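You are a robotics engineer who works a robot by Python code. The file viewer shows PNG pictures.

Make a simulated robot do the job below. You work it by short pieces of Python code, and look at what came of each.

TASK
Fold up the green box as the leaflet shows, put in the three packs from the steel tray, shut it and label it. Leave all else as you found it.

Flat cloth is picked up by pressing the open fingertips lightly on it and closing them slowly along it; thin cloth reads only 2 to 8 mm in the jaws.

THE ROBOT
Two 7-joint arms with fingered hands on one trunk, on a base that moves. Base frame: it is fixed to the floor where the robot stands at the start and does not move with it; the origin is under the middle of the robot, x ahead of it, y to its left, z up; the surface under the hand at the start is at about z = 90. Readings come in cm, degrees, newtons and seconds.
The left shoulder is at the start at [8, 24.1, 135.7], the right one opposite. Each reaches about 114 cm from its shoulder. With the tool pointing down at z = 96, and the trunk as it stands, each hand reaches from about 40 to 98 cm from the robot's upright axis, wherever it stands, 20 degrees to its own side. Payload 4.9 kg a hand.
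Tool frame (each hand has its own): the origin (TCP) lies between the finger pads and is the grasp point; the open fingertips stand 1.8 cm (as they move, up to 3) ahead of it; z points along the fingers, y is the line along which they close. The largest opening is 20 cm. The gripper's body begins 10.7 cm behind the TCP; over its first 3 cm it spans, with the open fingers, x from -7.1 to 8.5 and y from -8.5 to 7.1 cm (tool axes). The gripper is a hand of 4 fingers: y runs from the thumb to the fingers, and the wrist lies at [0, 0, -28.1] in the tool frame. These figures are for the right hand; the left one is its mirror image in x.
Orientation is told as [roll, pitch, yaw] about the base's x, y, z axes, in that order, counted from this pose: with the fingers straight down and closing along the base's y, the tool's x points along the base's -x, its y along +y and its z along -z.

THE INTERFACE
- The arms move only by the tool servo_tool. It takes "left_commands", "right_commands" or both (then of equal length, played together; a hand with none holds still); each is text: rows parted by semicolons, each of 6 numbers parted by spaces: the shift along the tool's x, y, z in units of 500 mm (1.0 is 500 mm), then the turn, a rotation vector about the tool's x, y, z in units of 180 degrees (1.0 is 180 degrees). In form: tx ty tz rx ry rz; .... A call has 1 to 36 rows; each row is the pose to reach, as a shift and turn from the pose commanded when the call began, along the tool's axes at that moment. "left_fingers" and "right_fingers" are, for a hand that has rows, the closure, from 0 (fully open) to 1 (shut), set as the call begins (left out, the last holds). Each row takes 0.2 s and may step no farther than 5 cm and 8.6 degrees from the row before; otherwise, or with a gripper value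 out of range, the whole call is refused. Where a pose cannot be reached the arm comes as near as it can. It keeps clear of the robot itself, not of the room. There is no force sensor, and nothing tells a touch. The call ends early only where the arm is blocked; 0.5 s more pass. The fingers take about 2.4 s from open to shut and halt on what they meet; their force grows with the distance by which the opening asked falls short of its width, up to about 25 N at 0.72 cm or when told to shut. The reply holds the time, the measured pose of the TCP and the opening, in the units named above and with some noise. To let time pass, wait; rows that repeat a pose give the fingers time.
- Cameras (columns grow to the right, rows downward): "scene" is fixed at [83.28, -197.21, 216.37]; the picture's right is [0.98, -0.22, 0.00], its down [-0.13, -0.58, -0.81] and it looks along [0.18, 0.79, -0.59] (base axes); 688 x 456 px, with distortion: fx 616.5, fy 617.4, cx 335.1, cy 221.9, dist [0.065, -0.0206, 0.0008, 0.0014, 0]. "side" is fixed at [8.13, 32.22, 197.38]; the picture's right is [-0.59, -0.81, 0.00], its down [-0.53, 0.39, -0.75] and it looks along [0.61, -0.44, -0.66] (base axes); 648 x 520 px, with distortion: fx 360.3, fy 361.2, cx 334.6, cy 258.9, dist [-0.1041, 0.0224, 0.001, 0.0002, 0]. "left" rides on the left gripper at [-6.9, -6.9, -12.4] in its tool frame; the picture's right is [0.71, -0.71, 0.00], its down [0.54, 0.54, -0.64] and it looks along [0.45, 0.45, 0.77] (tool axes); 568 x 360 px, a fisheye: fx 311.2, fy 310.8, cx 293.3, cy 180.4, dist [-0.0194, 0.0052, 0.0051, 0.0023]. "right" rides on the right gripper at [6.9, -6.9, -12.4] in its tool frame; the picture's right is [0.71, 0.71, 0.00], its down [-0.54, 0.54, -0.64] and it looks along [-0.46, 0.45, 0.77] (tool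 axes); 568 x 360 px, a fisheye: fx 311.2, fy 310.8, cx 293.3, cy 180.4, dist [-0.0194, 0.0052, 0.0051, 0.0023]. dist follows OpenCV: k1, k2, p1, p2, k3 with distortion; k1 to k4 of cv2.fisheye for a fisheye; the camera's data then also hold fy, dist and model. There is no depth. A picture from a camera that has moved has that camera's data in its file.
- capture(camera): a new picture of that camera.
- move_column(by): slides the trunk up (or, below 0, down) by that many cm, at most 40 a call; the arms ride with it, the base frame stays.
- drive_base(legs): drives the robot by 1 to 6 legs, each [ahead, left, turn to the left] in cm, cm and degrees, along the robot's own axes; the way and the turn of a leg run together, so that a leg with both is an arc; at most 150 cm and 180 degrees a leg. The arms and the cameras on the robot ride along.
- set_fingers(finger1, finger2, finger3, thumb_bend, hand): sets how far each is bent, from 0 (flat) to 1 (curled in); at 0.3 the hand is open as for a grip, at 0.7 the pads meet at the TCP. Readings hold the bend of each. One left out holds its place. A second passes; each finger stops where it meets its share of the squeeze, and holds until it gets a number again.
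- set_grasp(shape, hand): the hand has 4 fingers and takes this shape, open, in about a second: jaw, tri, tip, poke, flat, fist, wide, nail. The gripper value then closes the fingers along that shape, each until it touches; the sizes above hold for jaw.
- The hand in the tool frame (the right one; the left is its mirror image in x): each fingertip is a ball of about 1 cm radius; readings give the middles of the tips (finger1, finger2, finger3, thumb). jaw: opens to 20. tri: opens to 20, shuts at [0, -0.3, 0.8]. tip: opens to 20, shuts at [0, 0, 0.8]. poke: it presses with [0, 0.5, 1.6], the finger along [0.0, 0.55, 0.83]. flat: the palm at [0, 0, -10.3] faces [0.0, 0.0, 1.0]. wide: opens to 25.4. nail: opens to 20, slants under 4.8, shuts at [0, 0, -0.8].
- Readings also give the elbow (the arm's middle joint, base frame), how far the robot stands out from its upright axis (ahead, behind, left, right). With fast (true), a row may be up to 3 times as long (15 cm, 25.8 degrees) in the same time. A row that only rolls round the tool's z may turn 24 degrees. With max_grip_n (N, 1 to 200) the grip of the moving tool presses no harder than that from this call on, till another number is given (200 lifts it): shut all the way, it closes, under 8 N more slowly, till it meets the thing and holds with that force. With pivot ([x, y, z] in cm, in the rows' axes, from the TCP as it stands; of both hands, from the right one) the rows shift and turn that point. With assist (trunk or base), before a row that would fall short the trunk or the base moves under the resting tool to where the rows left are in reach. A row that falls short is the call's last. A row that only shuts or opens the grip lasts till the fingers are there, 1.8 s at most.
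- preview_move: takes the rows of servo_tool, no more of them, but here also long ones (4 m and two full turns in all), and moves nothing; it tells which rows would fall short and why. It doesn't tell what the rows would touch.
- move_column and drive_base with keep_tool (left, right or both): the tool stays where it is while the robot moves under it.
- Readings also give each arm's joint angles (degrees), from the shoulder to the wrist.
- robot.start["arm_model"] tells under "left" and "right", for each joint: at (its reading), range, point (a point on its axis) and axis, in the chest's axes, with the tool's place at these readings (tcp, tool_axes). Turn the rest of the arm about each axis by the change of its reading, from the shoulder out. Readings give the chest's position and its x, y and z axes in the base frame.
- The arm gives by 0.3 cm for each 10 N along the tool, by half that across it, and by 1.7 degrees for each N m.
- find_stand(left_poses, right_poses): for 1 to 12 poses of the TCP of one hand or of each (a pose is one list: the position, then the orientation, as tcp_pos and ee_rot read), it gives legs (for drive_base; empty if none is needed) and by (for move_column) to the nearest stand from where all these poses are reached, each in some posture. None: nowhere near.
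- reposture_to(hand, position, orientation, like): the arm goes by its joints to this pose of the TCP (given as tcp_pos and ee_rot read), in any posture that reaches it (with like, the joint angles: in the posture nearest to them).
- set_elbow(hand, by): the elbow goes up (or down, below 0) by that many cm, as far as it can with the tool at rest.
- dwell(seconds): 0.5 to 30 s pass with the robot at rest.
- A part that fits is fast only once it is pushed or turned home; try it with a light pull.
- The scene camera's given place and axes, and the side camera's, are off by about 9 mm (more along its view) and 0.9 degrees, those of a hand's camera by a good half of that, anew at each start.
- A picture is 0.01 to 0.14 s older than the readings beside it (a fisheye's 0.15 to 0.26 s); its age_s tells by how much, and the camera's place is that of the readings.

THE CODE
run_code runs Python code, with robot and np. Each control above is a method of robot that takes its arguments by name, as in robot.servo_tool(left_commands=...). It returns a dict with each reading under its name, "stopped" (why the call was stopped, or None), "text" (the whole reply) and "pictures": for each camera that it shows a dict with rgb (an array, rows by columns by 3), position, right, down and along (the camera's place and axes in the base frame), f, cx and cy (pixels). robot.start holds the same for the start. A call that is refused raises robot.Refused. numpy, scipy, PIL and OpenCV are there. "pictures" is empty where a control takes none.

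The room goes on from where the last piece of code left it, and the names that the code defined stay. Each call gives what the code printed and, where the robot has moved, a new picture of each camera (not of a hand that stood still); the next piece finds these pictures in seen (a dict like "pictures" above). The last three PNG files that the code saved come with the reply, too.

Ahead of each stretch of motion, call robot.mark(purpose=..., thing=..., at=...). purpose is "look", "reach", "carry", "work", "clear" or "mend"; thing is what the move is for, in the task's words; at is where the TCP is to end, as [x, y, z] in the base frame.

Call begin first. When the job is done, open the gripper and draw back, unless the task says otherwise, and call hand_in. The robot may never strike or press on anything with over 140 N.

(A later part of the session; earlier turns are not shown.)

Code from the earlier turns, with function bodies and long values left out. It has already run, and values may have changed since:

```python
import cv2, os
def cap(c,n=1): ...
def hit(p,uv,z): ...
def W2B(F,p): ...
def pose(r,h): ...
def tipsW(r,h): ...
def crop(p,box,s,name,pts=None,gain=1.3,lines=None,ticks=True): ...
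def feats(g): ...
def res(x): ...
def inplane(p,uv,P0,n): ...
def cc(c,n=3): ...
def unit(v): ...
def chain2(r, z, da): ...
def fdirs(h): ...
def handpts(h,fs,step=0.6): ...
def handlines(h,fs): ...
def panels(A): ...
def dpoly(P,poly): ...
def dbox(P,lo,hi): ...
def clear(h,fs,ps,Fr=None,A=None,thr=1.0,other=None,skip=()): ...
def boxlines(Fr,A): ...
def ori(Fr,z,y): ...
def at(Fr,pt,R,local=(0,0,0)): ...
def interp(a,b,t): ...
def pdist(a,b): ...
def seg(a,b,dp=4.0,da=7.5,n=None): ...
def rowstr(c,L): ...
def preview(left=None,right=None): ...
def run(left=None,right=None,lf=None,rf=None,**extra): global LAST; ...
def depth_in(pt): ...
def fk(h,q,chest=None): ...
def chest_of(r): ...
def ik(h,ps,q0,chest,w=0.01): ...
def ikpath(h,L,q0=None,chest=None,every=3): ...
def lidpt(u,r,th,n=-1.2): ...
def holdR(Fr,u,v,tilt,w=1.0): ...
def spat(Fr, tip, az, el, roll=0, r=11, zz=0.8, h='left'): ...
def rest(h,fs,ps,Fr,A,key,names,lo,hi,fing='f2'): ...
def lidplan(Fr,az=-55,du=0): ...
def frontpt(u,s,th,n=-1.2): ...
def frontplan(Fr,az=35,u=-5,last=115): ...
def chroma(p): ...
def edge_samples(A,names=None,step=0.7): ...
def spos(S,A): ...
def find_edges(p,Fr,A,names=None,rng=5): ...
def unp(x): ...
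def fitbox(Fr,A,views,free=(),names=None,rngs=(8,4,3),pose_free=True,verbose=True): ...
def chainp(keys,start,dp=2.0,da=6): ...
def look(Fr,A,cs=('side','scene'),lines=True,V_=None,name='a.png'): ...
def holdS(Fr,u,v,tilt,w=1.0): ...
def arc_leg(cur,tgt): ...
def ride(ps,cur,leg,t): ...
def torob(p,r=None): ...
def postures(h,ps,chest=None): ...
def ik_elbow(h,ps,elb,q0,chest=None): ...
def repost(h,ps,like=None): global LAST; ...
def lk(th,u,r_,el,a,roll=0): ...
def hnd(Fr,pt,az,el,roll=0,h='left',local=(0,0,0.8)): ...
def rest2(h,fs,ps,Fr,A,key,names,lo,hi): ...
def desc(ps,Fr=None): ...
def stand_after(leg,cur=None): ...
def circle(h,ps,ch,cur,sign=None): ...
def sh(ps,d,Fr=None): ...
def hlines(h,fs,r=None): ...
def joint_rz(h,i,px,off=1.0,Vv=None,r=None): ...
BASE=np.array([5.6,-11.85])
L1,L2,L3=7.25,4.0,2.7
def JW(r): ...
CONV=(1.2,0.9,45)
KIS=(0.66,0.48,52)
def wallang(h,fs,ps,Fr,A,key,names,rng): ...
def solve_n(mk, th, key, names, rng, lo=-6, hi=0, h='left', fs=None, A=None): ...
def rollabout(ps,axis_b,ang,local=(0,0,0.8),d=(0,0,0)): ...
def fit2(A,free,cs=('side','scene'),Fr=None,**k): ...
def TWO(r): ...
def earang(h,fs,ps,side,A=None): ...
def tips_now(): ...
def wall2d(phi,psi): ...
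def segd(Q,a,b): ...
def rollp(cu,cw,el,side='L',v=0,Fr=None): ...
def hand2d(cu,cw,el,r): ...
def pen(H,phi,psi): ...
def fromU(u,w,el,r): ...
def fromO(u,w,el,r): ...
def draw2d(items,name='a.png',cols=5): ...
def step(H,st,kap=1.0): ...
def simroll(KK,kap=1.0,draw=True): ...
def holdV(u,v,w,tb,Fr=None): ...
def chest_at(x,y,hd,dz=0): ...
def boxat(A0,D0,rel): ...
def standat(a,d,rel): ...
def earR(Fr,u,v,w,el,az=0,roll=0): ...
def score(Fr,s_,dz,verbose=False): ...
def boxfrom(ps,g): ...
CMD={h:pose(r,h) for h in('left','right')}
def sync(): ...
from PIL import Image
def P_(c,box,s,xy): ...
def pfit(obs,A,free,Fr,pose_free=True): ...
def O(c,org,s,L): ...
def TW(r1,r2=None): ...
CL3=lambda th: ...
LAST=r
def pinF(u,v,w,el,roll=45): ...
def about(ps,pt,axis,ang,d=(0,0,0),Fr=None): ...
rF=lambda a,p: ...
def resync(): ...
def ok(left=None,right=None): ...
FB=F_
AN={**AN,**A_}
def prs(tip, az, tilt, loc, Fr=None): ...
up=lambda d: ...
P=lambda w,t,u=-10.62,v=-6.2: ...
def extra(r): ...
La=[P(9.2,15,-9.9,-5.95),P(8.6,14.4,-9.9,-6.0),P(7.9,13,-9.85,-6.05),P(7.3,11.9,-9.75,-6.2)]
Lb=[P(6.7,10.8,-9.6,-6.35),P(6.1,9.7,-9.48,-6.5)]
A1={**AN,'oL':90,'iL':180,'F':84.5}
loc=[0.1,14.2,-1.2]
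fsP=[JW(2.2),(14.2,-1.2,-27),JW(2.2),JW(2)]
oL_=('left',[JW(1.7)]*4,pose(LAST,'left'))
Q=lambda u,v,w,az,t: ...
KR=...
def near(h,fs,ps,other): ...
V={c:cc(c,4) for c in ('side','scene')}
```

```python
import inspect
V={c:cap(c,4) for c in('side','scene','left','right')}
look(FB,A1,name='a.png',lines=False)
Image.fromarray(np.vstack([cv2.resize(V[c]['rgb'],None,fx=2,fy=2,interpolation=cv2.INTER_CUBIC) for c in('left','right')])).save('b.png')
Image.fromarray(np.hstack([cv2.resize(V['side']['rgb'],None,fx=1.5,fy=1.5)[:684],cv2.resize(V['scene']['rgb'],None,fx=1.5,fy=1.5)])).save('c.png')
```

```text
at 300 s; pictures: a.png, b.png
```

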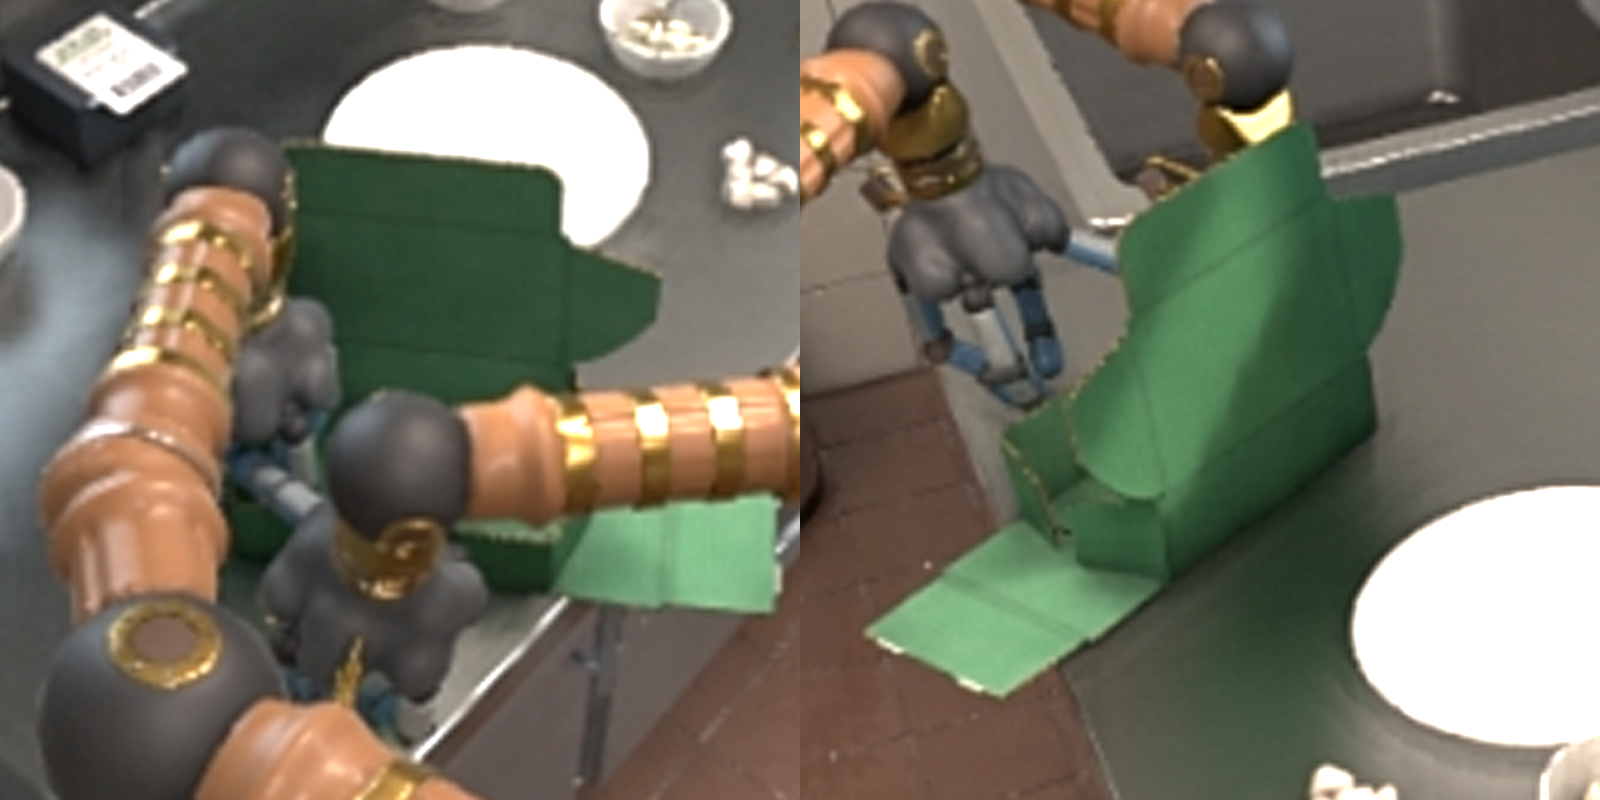

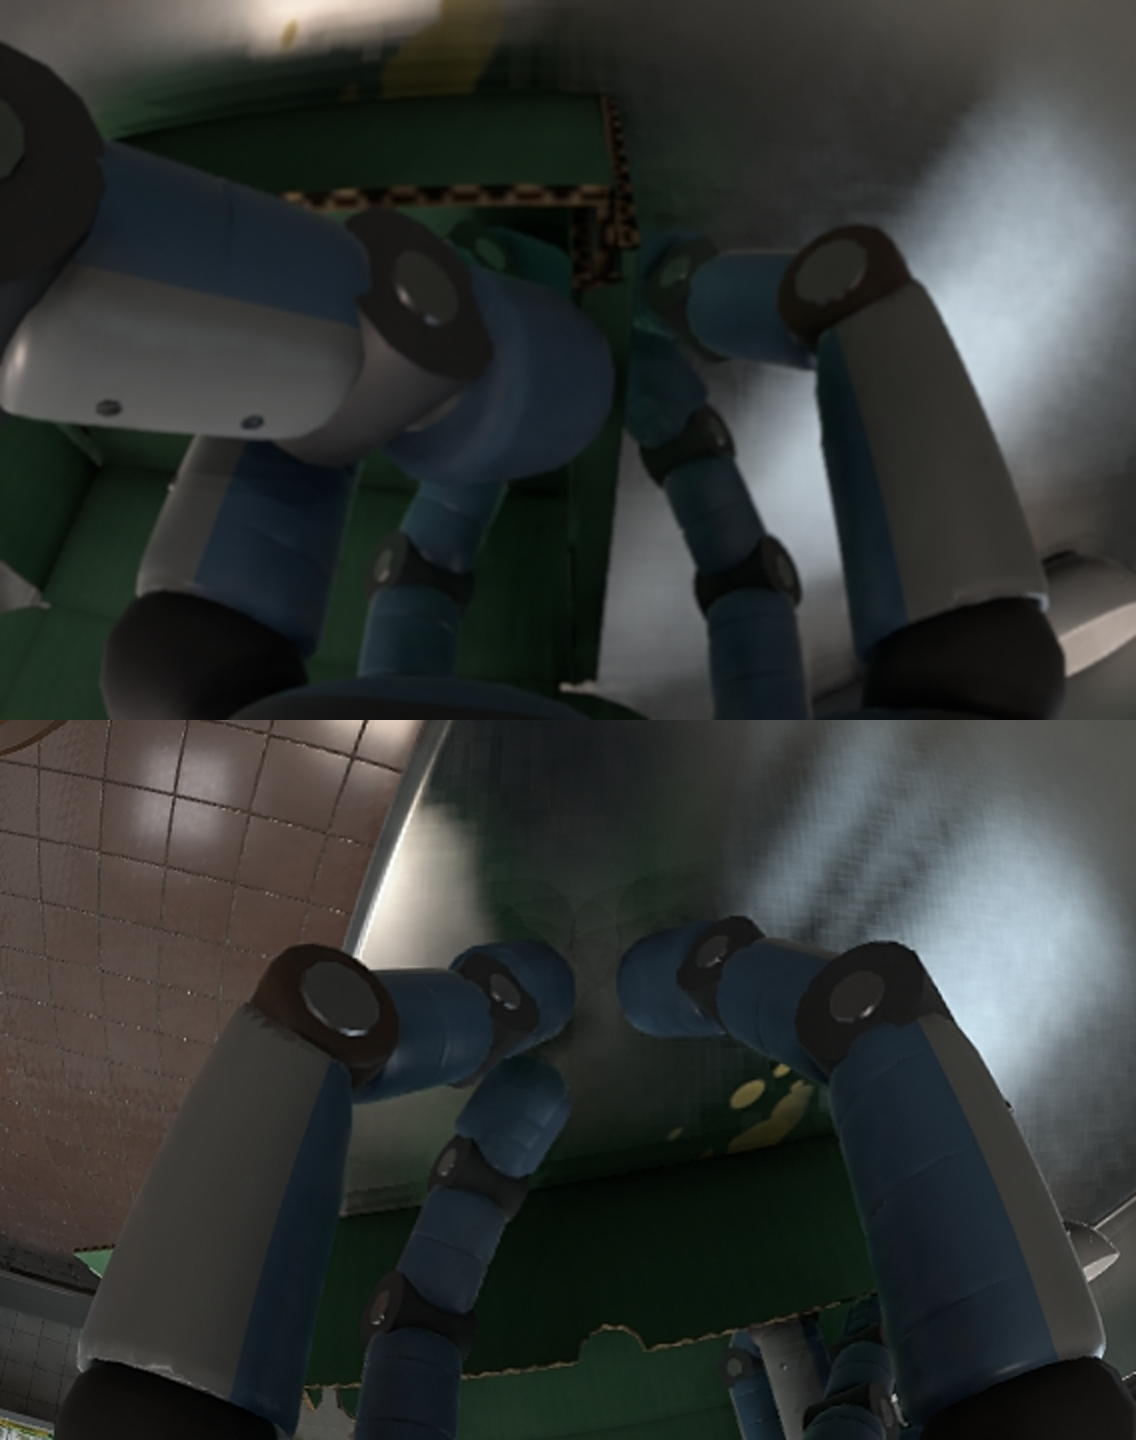

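```python
print(loc)
print(KIS, CONV)
fsL=[(1.6,0.4,42)]*4
Lp=pose(LAST,'left'); print(W2B(FB,Lp[0]), W2B(FB,tipsW(LAST,'left')) if True else '')
fsQ=[JW(1.5),(14.2,-1.2,-27),JW(1.5),JW(1.5)]
KR2=[(-9.6,-6.3,7.8,-50,12),(-9.2,-6.8,9.4,-50,15),(-7.5,-8.9,10.2,-48,14),(-5.0,-10.2,11.2,-41,9),(-3.0,-9.0,12.0,-30,4),(-2.2,-6.0,12.0,-17,1),(-2.2,-3.0,11.4,-5,0),(-2.8,-1.3,10.0,2,0),(-4.4,-1.2,8.4,4,1),(-6.2,-1.2,6.9,4,3),(-7.9,-1.2,5.6,4,5.5),(-9.2,-1.2,4.9,4,7),(-9.6,-1.2,4.7,4,7)]
AR={**A1,'eFR':69,'eBR':69}
for k in KR2:
    ps=Q(*k); print(k,np.round(W2B(FB,ps[0]),1),clear('right',fsQ,ps,FB,AR,0.8),near('right',fsQ,ps,('left',fsL,Lp)))
```

```text
[0.1, 14.2, -1.2]
(0.66, 0.48, 52) (1.2, 0.9, 45)
[-10.75  -1.12   1.62] [[ -9.66  -2.26   1.23]
 [ -9.58  -0.01   1.22]
 [-12.15  -0.04   1.21]
 [-12.1   -2.6    1.  ]]
(-9.6, -6.3, 7.8, -50, 12) [ -0.8 -16.7   3.7] {'F': (0.51, 'f1d'), 'eFL': (0.54, 'f1d'), 'oL': (0.56, 'f1d'), 'sL': (-0.02, 'f1d'), 'iL': (-0.02, 'f1d')} (np.float64(0.69), 'f1d', array([-8.9, -7. ,  9.1]), 'f0p', array([-6.6, -5.3,  9. ]))
(-9.2, -6.8, 9.4, -50, 15) [ -0.5 -17.    4.6] {} (np.float64(0.58), 'f1m', array([-8. , -8.1, 11.4]), 'body', array([-9.4, -6.3, 13.5]))
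(-7.5, -8.9, 10.2, -48, 14) [  1.6 -18.9   5.6] {} (np.float64(1.53), 'f1d', array([-7.4, -8.8, 10.2]), 'f0p', array([-6.7, -5.2, 10.2]))
(-5.0, -10.2, 11.2, -41, 9) [  5.5 -19.2   7.8] {} (np.float64(3.11), 'f1d', array([ -4.9, -10.1,  11.2]), 'f0p', array([-6.7, -5.2, 10.7]))
(-3.0, -9.0, 12.0, -30, 4) [  9.2 -16.    9.8] {} (np.float64(3.22), 'f1d', array([-2.9, -8.9, 12. ]), 'f0p', array([-6.8, -5.2, 11.8]))
(-2.2, -6.0, 12.0, -17, 1) [ 11.4 -10.   10.6] {} (np.float64(2.21), 'f1d', array([-2.2, -5.9, 12. ]), 'body', array([-6.1, -3.8, 13.5]))
(-2.2, -3.0, 11.4, -5, 0) [12.  -4.1 10.2] {} (np.float64(1.51), 'f1d', array([-1.9, -2.9, 11.9]), 'body', array([-5.6, -2.5, 13.5]))
(-2.8, -1.3, 10.0, 2, 0) [11.4 -0.7  8.8] {'lid': (0.74, 'body'), 'dR': (0.58, 'body'), 'tk': (0.51, 'body')} (np.float64(1.41), 'f1d', array([-1.8, -1.2, 11.9]), 'body', array([-5.4, -1.1, 13.5]))
(-4.4, -1.2, 8.4, 4, 1) [ 9.7 -0.1  7. ] {'lid': (-0.07, 'body'), 'dR': (0.01, 'body'), 'tk': (-0.19, 'body')} (np.float64(0.77), 'f1m', array([-2.6, -1. , 11.8]), 'body', array([-5.4, -1.1, 13.5]))
(-6.2, -1.2, 6.9, 4, 3) [ 7.9 -0.1  5. ] {'lid': (-0.07, 'body'), 'dR': (0.07, 'body'), 'tk': (0.2, 'body')} (np.float64(0.11), 'f1p', array([-2.8, -0.9, 12.7]), 'body', array([-5.4, -1.1, 13.5]))
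(-7.9, -1.2, 5.6, 4, 5.5) [ 6.1 -0.1  3. ] {'lid': (0.03, 'body'), 'dR': (0.59, 'body')} (np.float64(-0.05), 'f1p', array([-3.8, -0.8, 11.5]), 'body', array([-5.4, -1.1, 13.5]))
(-9.2, -1.2, 4.9, 4, 7) [ 4.7 -0.1  2. ] {'counter': (0.15, 'f3d'), 'base': (-0.1, 'f3d'), 'eFL': (0.69, 'f1d'), 'lid': (0.09, 'body'), 'iL': (0.24, 'f1d')} (np.float64(-0.01), 'f1p', array([-4. , -0.7, 11.4]), 'body', array([-5.4, -1.1, 13.5]))
(-9.6, -1.2, 4.7, 4, 7) [ 4.3 -0.1  1.8] {'counter': (-0.05, 'f3d'), 'base': (-0.3, 'f3d'), 'eFL': (0.29, 'f1d'), 'lid': (0.1, 'body'), 'oL': (0.44, 'f1d'), 'iL': (-0.16, 'f1d')} (np.float64(-0.05), 'f1p', array([-4. , -0.7, 11.5]), 'body', array([-5.4, -1.1, 13.5]))
at 300 s; pictures: none, as the robot has not moved
```

```python
KR2=[(-9.5,-6.4,7.9,-50,12),(-9.0,-7.0,9.5,-50,15),(-7.5,-8.9,10.2,-48,14),(-5.0,-10.2,11.2,-41,9),(-3.0,-9.0,12.0,-30,4),(-2.2,-6.0,12.0,-17,1),(-2.2,-3.0,11.4,-6,0),(-2.8,-1.3,10.0,0,0),(-4.4,-1.2,8.4,2,1),(-6.2,-1.2,6.9,2.5,3),(-7.7,-1.2,5.8,2.5,5.2)]
p1=chainp([Q(*k) for k in KR2[:3]],CMD['right'],3,7)
robot.mark(purpose='mend',thing='green box, left inner wall',at=list(map(float,Q(*KR2[-1])[0])))
if ok(right=p1):
    r=run(right=p1)
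    r=robot.set_fingers(finger1=0.7,finger3=0.7,thumb_bend=0.7,finger2=0.1,hand='right'); LAST=r
    print(r['right_fingertips'],r['right_bend'])
    p2=chainp([Q(*k) for k in KR2[3:]],CMD['right'],4.5,8)
    if ok(right=p2):
        r=run(right=p2); print(extra(r)); print(W2B(FB,tipsW(r,'right')),W2B(FB,tipsW(r,'left')))
```

```text
right err [0.19 0.08 0.19] 0.6 pos [58.4  -2.91 96.09] j [-21.0, 78.9, -79.9, 69.4, 61.8, -90.9, 72.4]
[[1.31, 0.02, 0.91], [-0.01, 13.79, -0.92], [-1.32, 0.05, 0.85], [0.0, -1.03, 0.92]] [0.68, 0.11, 0.68, 0.7]
right err [ 0.27 -0.08 -0.06] 0.4 pos [ 68.13 -19.4   93.56] j [-12.0, 78.8, -77.6, 52.3, 73.8, -87.5, -3.6]
[]
[[ 6.15 -1.55  2.36]
 [-7.47 -0.88  5.35]
 [ 6.    1.07  2.42]
 [ 7.13 -0.2   2.26]] [[ -9.57  -2.13   1.13]
 [ -9.58   0.01   1.05]
 [-12.03   0.01   1.24]
 [-12.21  -2.53   1.06]]
at 306 s; pictures: scene, right, side
```

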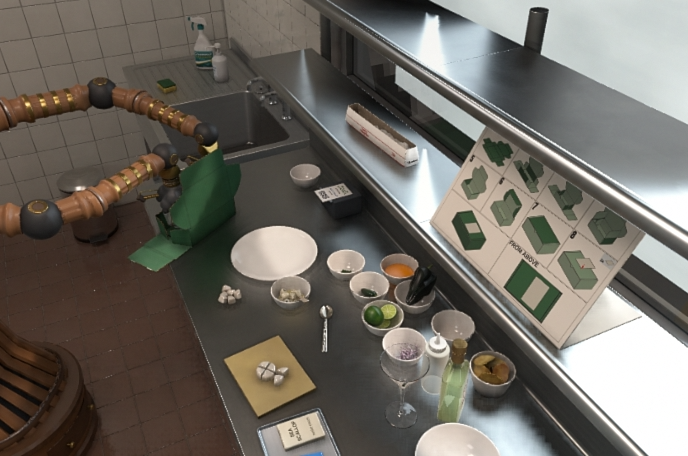

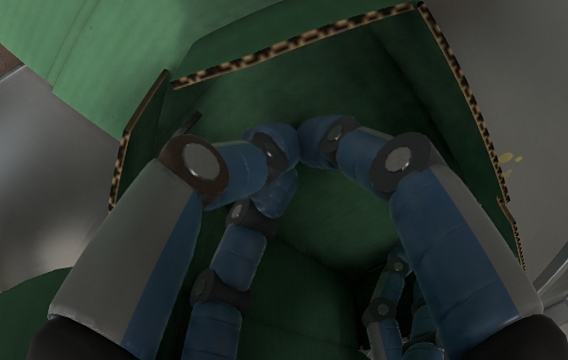

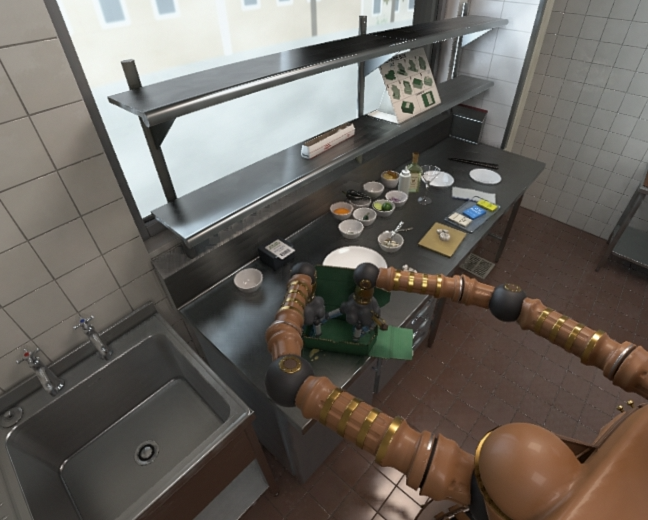

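```python
V={c:cap(c,6) for c in('side','scene','left','right')}
def g2(p,s=2,gain=2.2):
    im=cv2.resize(p['rgb'],None,fx=s,fy=s,interpolation=cv2.INTER_CUBIC).astype(float)
    return np.clip(255*(im/255*gain)**0.8,0,255).astype(np.uint8)
Image.fromarray(np.vstack([g2(V[c]) for c in('left','right')])).save('b.png')
look(FB,A1,name='a.png',lines=False)
```

```text
at 306 s; pictures: b.png, a.png
```

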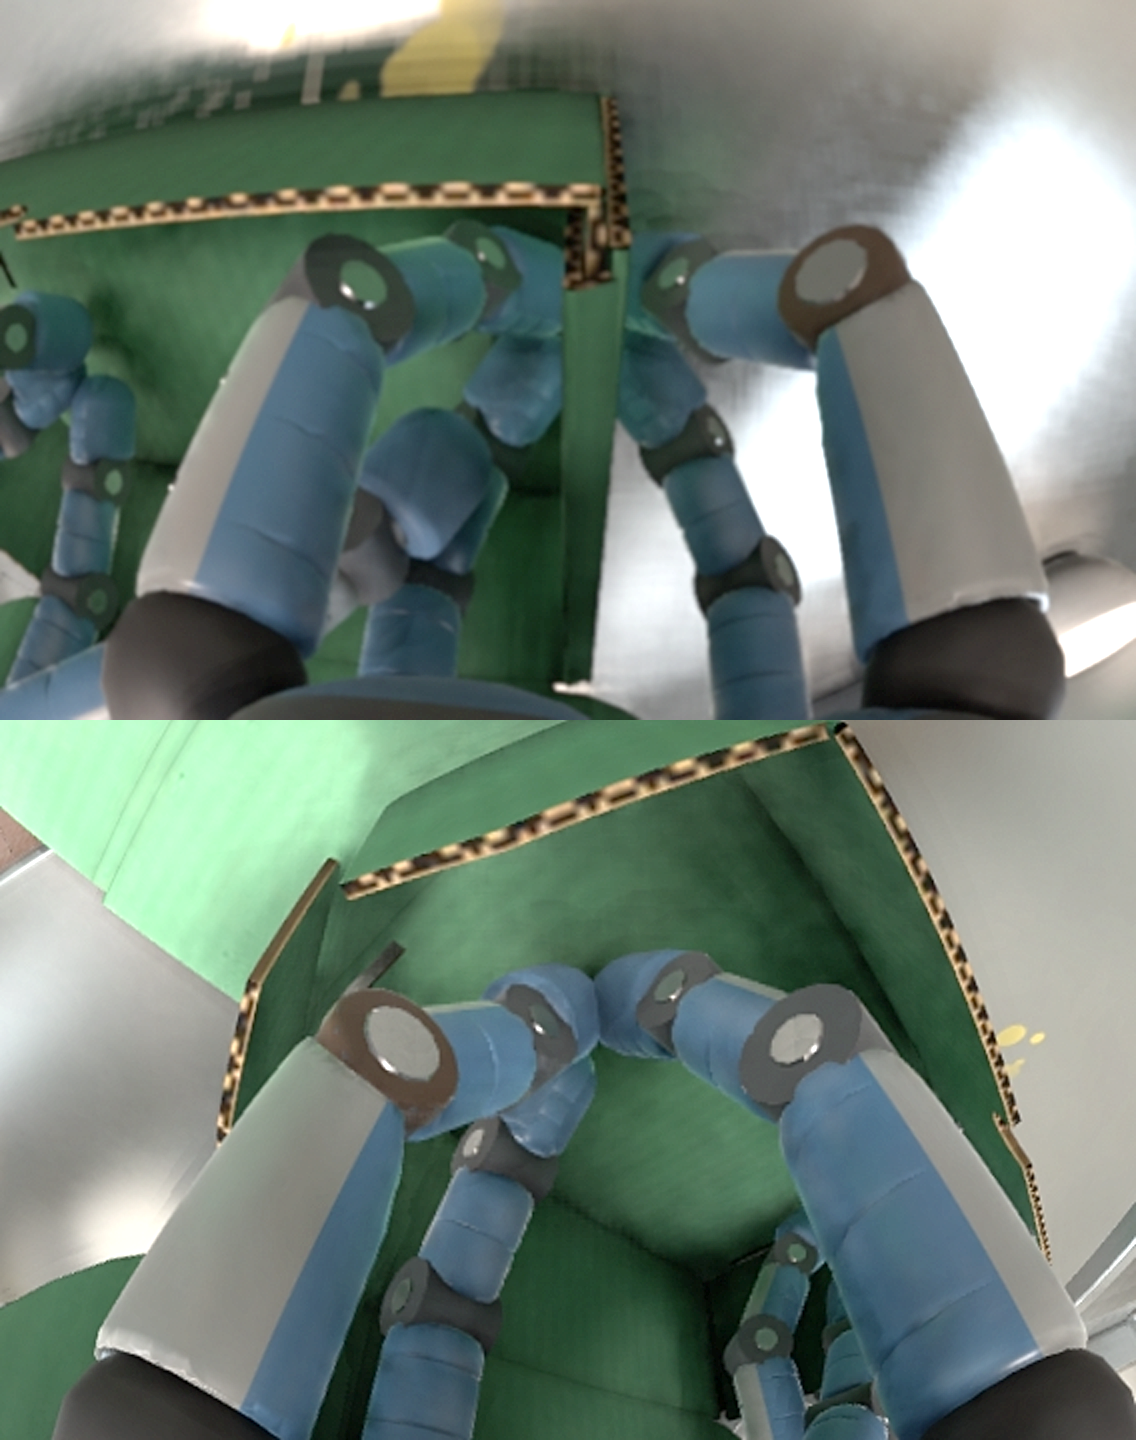

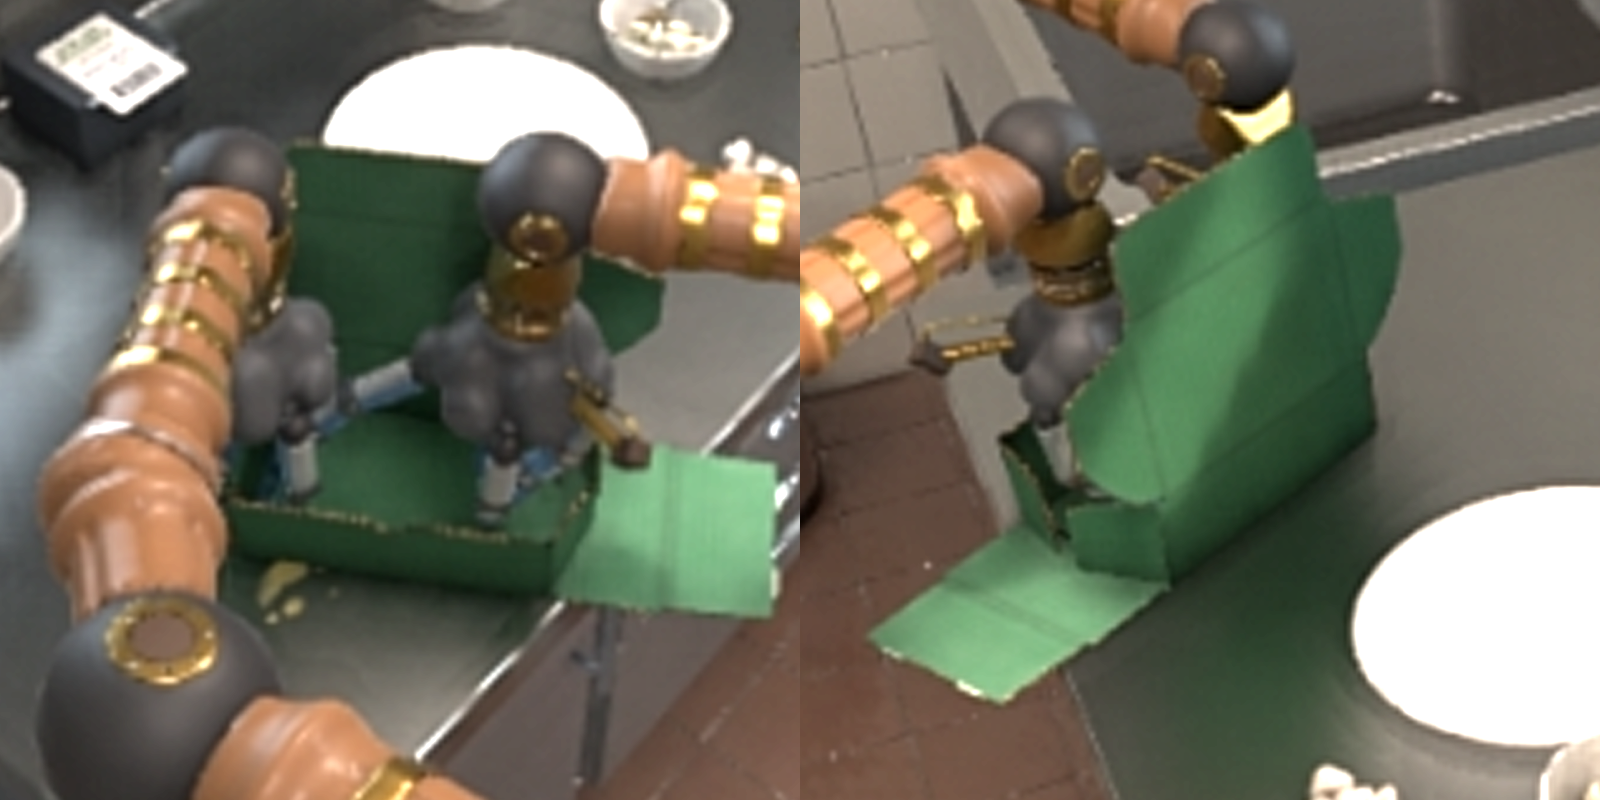

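```python
loc=[0,13.79,-0.92]
print(FB['o'])
fsQ=[JW(1.3),(13.79,-0.92,-24),JW(1.3),JW(1.05)]
for w,t in((4.5,7.6),(4.0,5.7),(3.5,3.8),(3.0,1.8)):
    ps=Q(-9.6,-1.05,w,2.5,t); th=W2B(FB,ps[0]+ps[1]@np.array([0,-1.03,0.92]))
    print(w,t,np.round(th,2),clear('right',fsQ,ps,FB,A1,0.8),near('right',fsQ,ps,('left',fsL,pose(LAST,'left'))))
print(W2B(FB,CMD['right'][0]+CMD['right'][1]@np.array(loc)))
print(W2B(FB,CMD['left'][0]))
```

```text
[ 72.67 -15.2   90.3 ]
4.5 7.6 [ 4.83 -0.42  0.72] {'counter': (-0.02, 'f3d'), 'base': (-0.27, 'f3d'), 'eFL': (0.3, 'f1d'), 'lid': (0.47, 'body'), 'oL': (0.45, 'f1d'), 'iL': (-0.15, 'f1d')} (np.float64(-0.16), 'f1p', array([-4.2, -0.8, 11.4]), 'body', array([-5.4, -1.1, 13.5]))
4.0 5.7 [ 4.95 -0.41  0.7 ] {'counter': (-0.04, 'f3d'), 'base': (-0.29, 'f3d'), 'eFL': (0.3, 'f1d'), 'lid': (0.48, 'body'), 'oL': (0.45, 'f1d'), 'iL': (-0.15, 'f1d')} (np.float64(-0.04), 'f1p', array([-4. , -0.8, 11.4]), 'body', array([-5.4, -1.1, 13.5]))
3.5 3.8 [ 5.05 -0.41  0.68] {'counter': (-0.05, 'f3d'), 'base': (-0.3, 'f3d'), 'eFL': (0.3, 'f1d'), 'lid': (0.5, 'body'), 'oL': (0.45, 'f1d'), 'iL': (-0.15, 'f1d')} (np.float64(0.05), 'f1p', array([-3.8, -0.8, 11.5]), 'body', array([-5.4, -1.1, 13.5]))
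3.0 1.8 [ 5.14 -0.41  0.7 ] {'counter': (-0.04, 'f3d'), 'base': (-0.29, 'f3d'), 'eFL': (0.3, 'f1d'), 'lid': (0.52, 'body'), 'oL': (0.45, 'f1d'), 'iL': (-0.15, 'f1d')} (np.float64(-0.11), 'f1d', array([-9.6, -1. ,  3. ]), 'f1d', array([-9.1,  0.5,  2. ]))
[-7.32 -1.08  5.48]
[-10.8   -1.15   1.6 ]
at 306 s; pictures: none, as the robot has not moved
```

```python
pp=[Q(-8.4,-1.2,4.8,2.5,4.3),Q(-9.2,-1.2,4.25,2.5,3.6),Q(-9.8,-1.2,4.1,2.5,3.5),Q(-9.85,-1.2,3.55,2.5,3.5)]
robot.mark(purpose='work',thing='green box, left inner wall',at=list(map(float,pp[-1][0])))
if ok(right=pp):
    r=run(right=pp); print(extra(r)); print(W2B(FB,tipsW(r,'right')),W2B(FB,tipsW(r,'left')),r['right_fingertips'],r['right_bend'])
    V={c:cap(c,6) for c in('left','right')}
    Image.fromarray(np.vstack([g2(V[c]) for c in('left','right')])).save('b.png')
```

```text
right err [ 0.14 -0.08  0.32] 0.8 pos [ 69.67 -17.57  92.41] j [-18.2, 79.4, -77.0, 41.2, 73.5, -86.0, -8.4]
[]
[[ 3.78 -1.75  1.2 ]
 [-9.65 -1.18  3.72]
 [ 3.73  0.76  1.07]
 [ 4.88 -0.43  1.08]] [[ -9.83  -2.32   1.01]
 [ -9.81  -0.08   1.19]
 [-12.19  -0.19   1.1 ]
 [-12.31  -2.76   0.99]] [[1.31, 0.02, 0.91], [0.04, 13.55, -0.62], [-1.2, -0.07, 1.04], [0.04, -1.15, 0.95]] [0.68, 0.13, 0.68, 0.7]
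at 307 s; pictures: scene, right, side, b.png
```

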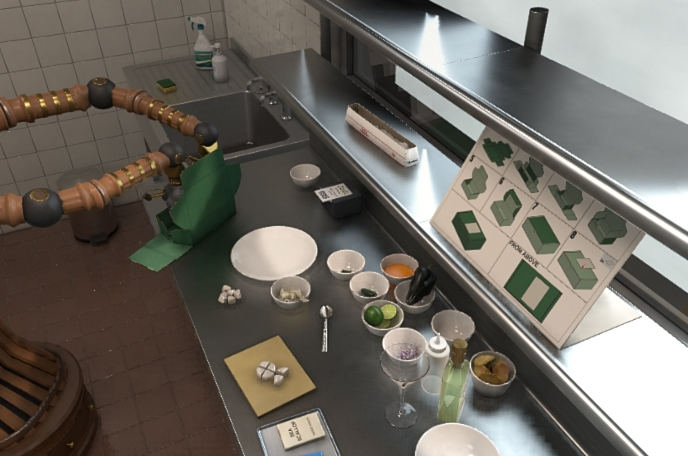

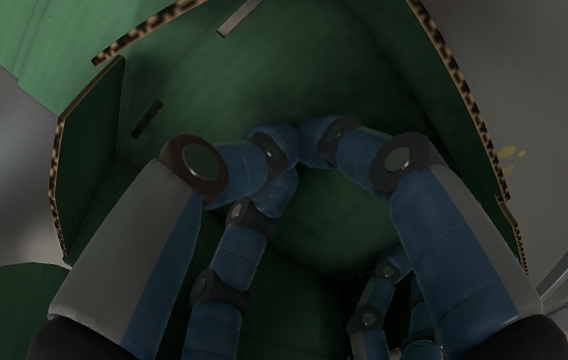

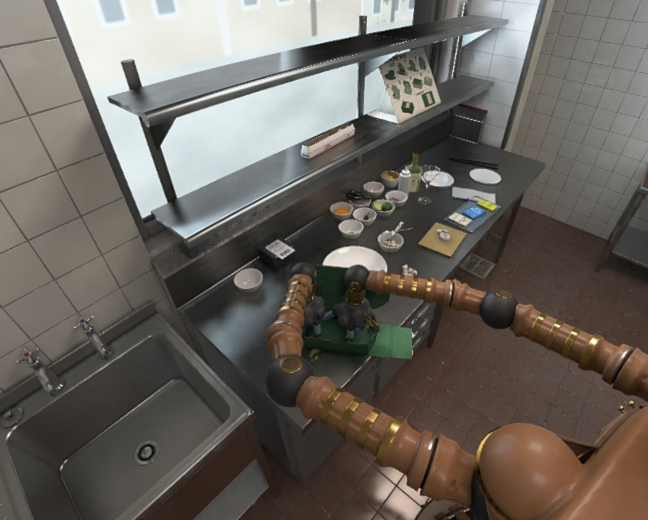

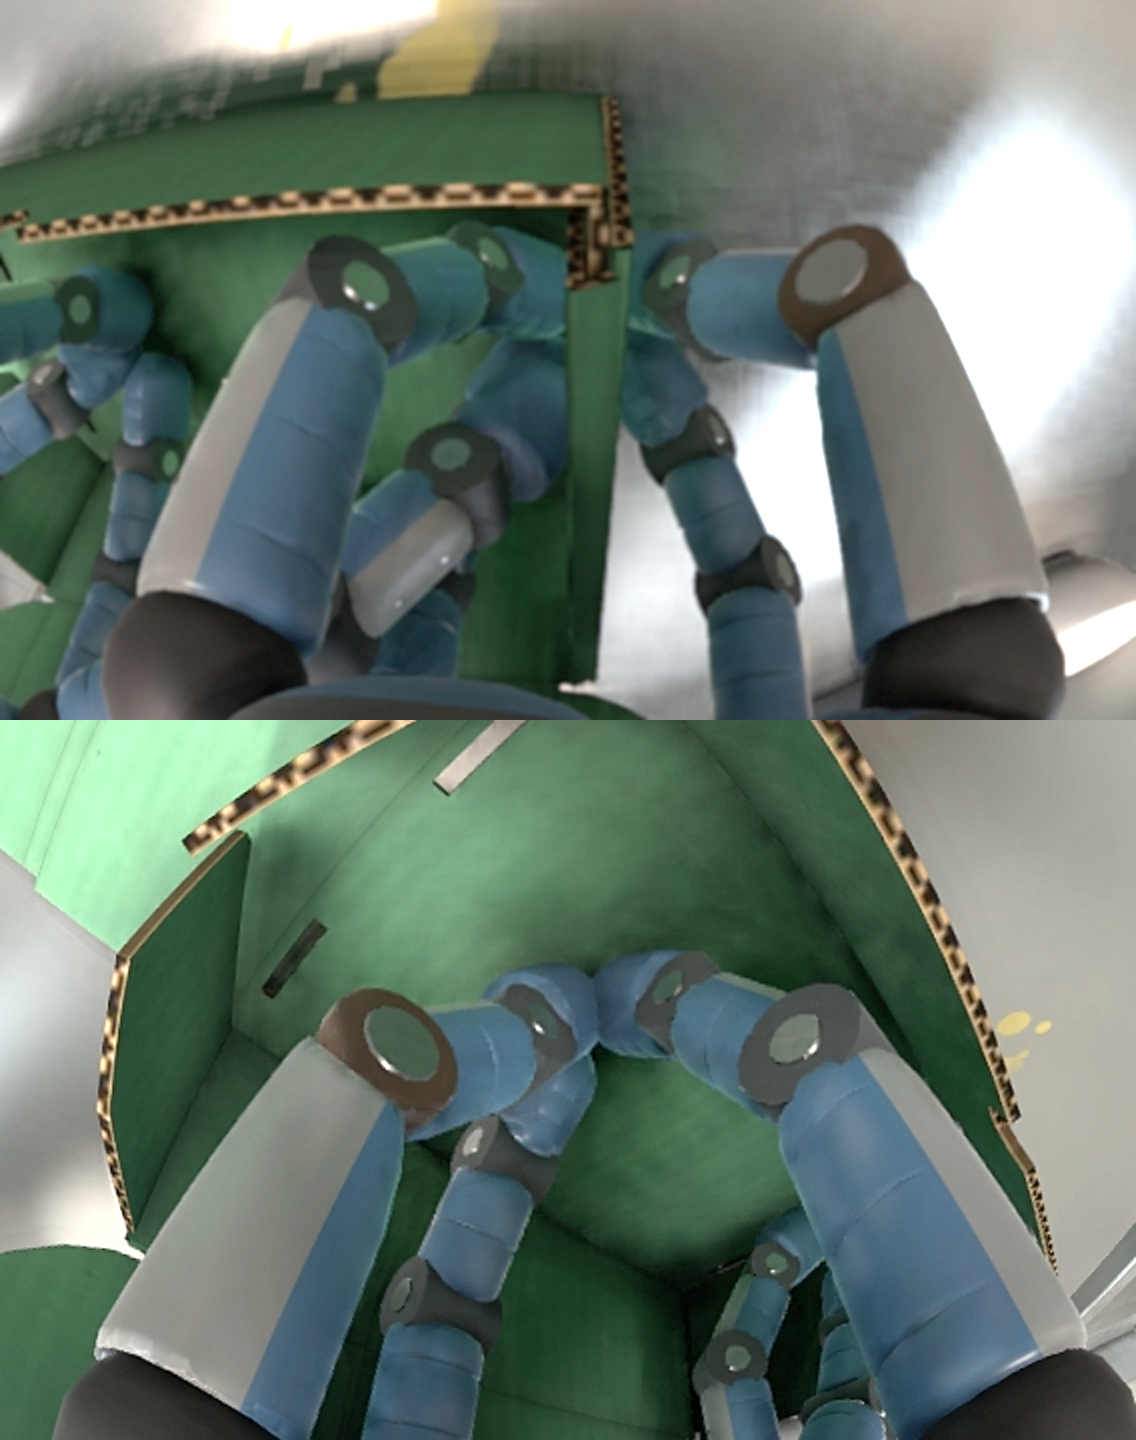

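```python
V={c:cap(c,16) for c in('left','right')}
a=crop(V['right'],(335,240,415,320),10,None,gain=5)
b=crop(V['left'],(265,85,345,165),10,None,gain=3)
Image.fromarray(np.hstack([a,b])).save('a.png'); REF0=dict(V)
```

```text
at 307 s; pictures: a.png
```

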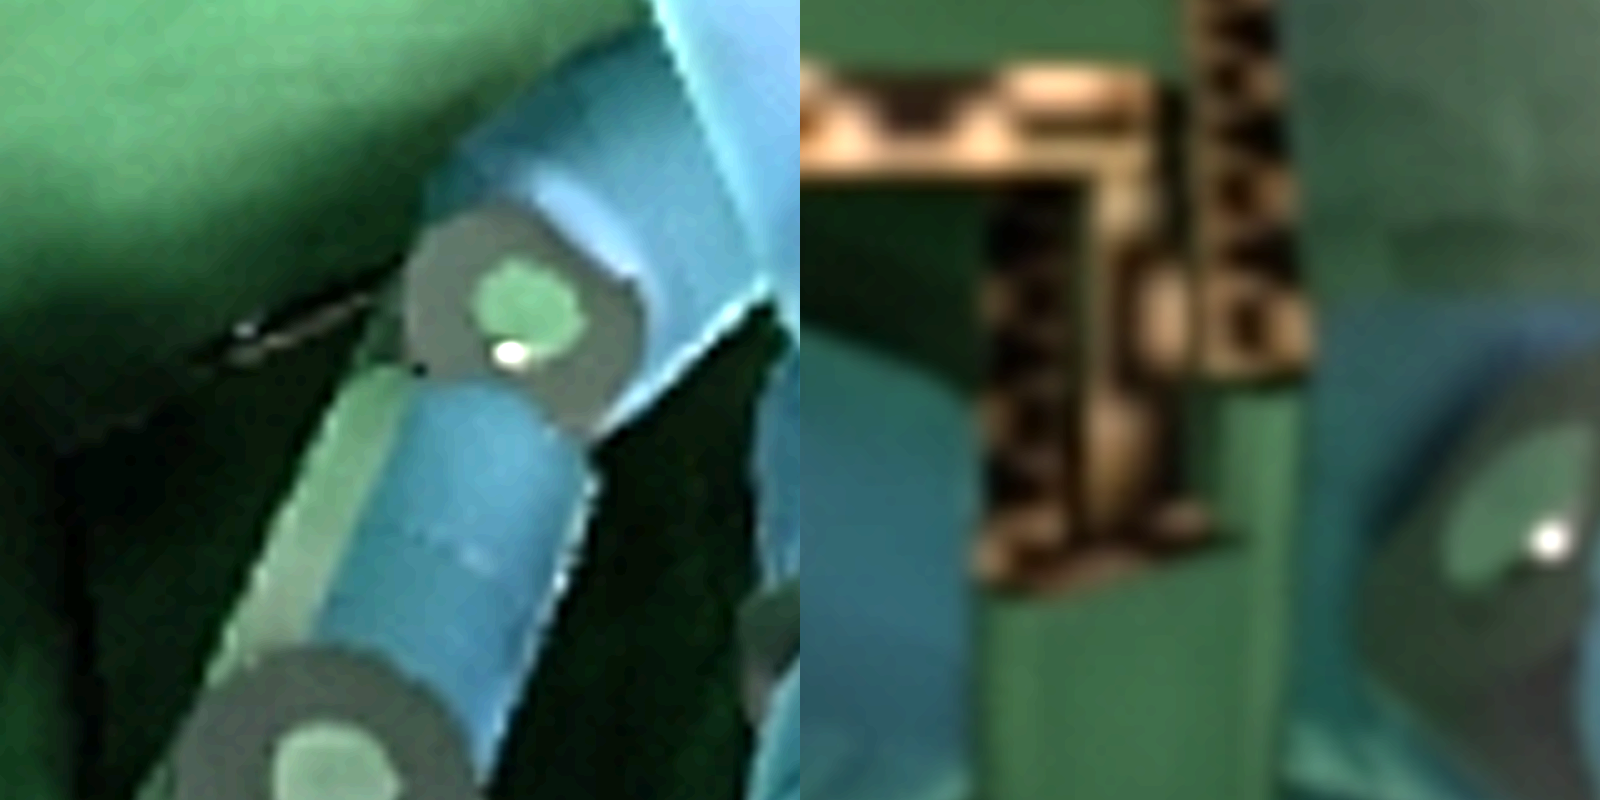

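```python
pl=[rollp(u,w,90,'L',v) for u,v,w in[(-10.85,-1.1,0.8),(-10.9,-1.0,0.85),(-10.95,-0.9,1.2),(-11.0,-0.8,2.0),(-11.1,-0.8,3.5),(-11.25,-0.8,5.5),(-11.4,-0.9,7.5),(-11.55,-1.0,9.0),(-11.6,-1.0,9.7)]]
pr=[Q(-9.85,-1.2,3.25,2.5,3.5)]
print(W2B(FB,CMD['left'][0]+CMD['left'][1]@np.array([0,0,.8])))
for ps in pl[2:]: print(clear('left',[JW(4)]*4,ps,FB,A1,0.5),near('left',[JW(4)]*4,ps,('right',fsQ,pose(LAST,'right')))[0])
robot.mark(purpose='reach',thing='green box, top of left wall',at=list(map(float,pl[-1][0])))
if ok(left=pl,right=pr):
    r=run(left=pl,right=pr,lf=0.70,max_grip_n=200); print(extra(r)); print(W2B(FB,tipsW(r,'right')),W2B(FB,tipsW(r,'left')),r['right_fingertips'],r['right_bend'])
    V={c:cap(c,12) for c in('left','right')}
    Image.fromarray(np.vstack([g2(V[c]) for c in('left','right')])).save('b.png')
    a=crop(V['right'],(335,240,455,360),7,'a.png',gain=5)
```

```text
[-10.8   -1.15   0.8 ]
{'counter': (0.35, 'f0d'), 'base': (0.1, 'f0d'), 'F': (0.31, 'f0p')} -0.13
{} 0.54
{} 0.96
{} 0.56
{} 0.64
{} 1.04
{} 1.23
left err [ 0.13  0.13 -0.19] 0.3 pos [ 80.3   -6.16 100.61] j [46.8, 95.8, -98.0, 69.0, 98.4, -84.6, -50.1]
right err [0.22 0.03 0.52] 0.2 pos [ 69.75 -17.46  92.31] j [-19.0, 80.5, -79.0, 39.4, 75.8, -85.8, -8.5]
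[]
[[ 3.56 -1.68  1.21]
 [-9.62 -0.92  3.61]
 [ 3.4   0.75  1.11]
 [ 4.66 -0.36  1.14]] [[ -9.02  -3.73   9.49]
 [ -8.99   1.82   9.49]
 [-14.56   1.78   9.52]
 [-14.65  -3.84   9.5 ]] [[1.21, 0.11, 0.81], [-0.14, 13.37, -0.74], [-1.22, 0.15, 0.91], [-0.06, -1.05, 0.8]] [0.69, 0.14, 0.69, 0.7]
at 309 s; pictures: scene, left, side, b.png, a.png
```

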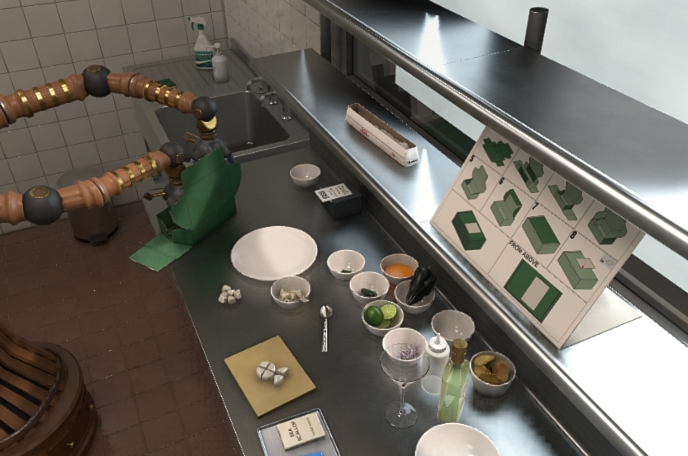

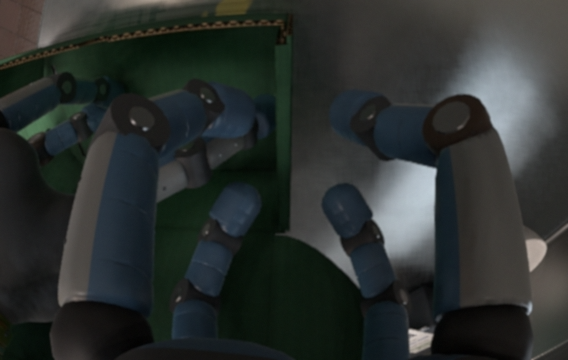

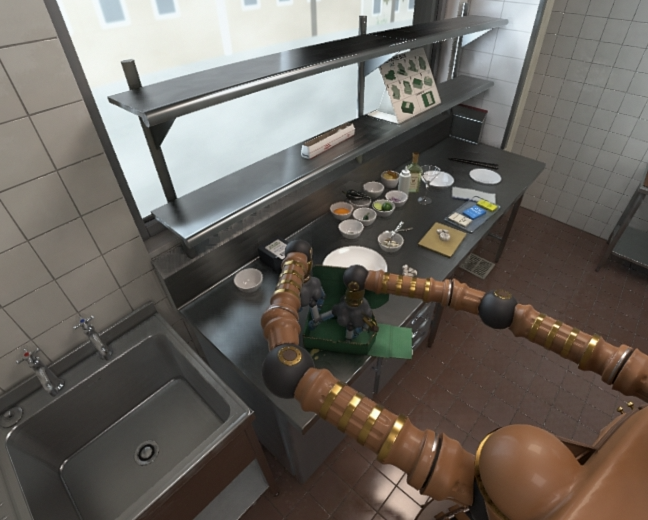

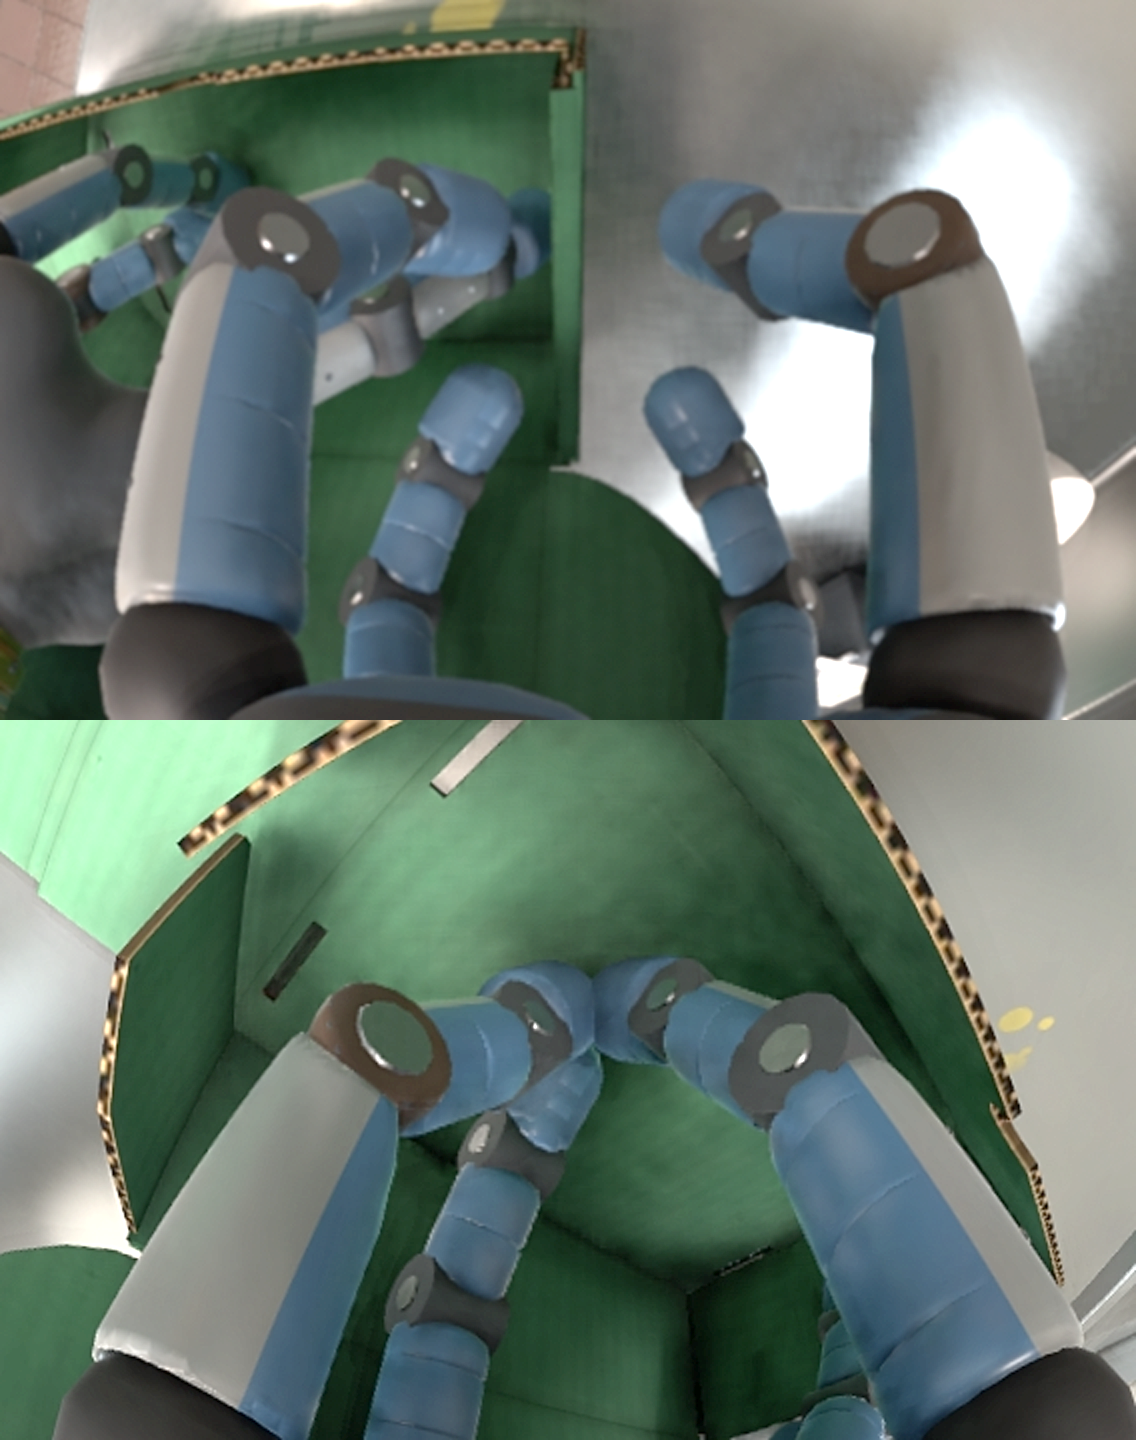

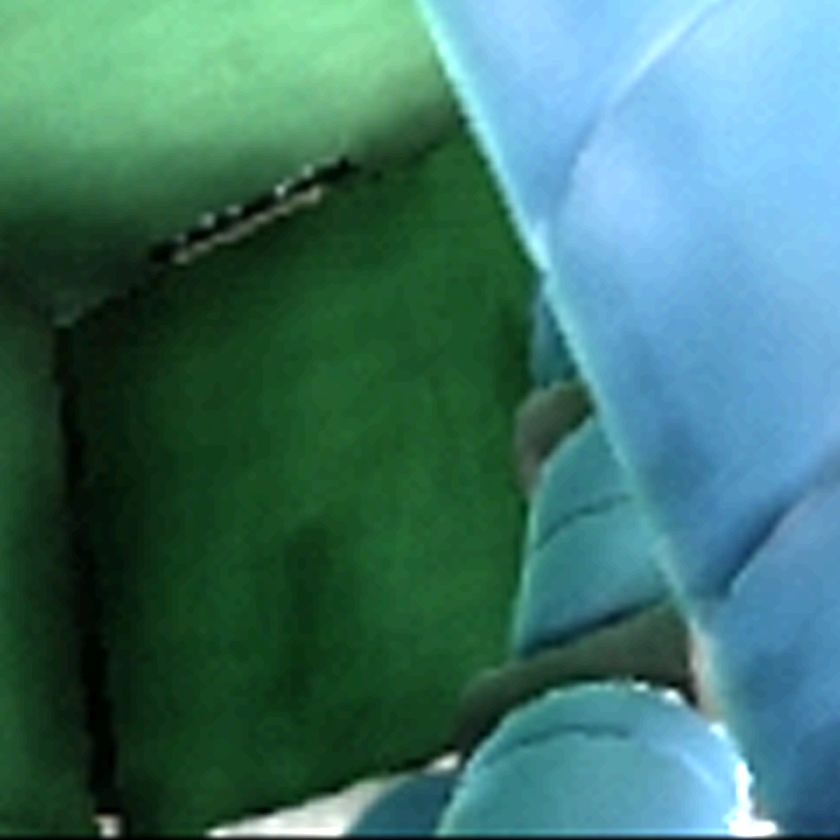

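```python
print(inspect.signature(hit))
for uv,w in[((275.3,45),7.8),((291.5,45),7.55),((276.3,140),7.8),((290,140),7.55),((276.5,232),7.8),((289,231),7.55)]:
    print(uv,np.round(W2B(FB,hit(V['left'],uv,90.3+w)),2))
tp=tipsW(LAST,'left')
crop(V['left'],(190,10,400,260),4,'a.png',pts=list(tp),gain=2.5)
print(W2B(FB,V['left']['position']))
```

```text
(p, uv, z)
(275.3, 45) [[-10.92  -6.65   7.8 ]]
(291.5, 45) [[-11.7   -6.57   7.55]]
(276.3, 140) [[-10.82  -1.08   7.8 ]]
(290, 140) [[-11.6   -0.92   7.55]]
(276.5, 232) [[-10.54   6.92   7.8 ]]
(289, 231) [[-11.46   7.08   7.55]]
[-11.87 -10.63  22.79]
at 309 s; pictures: a.png
```

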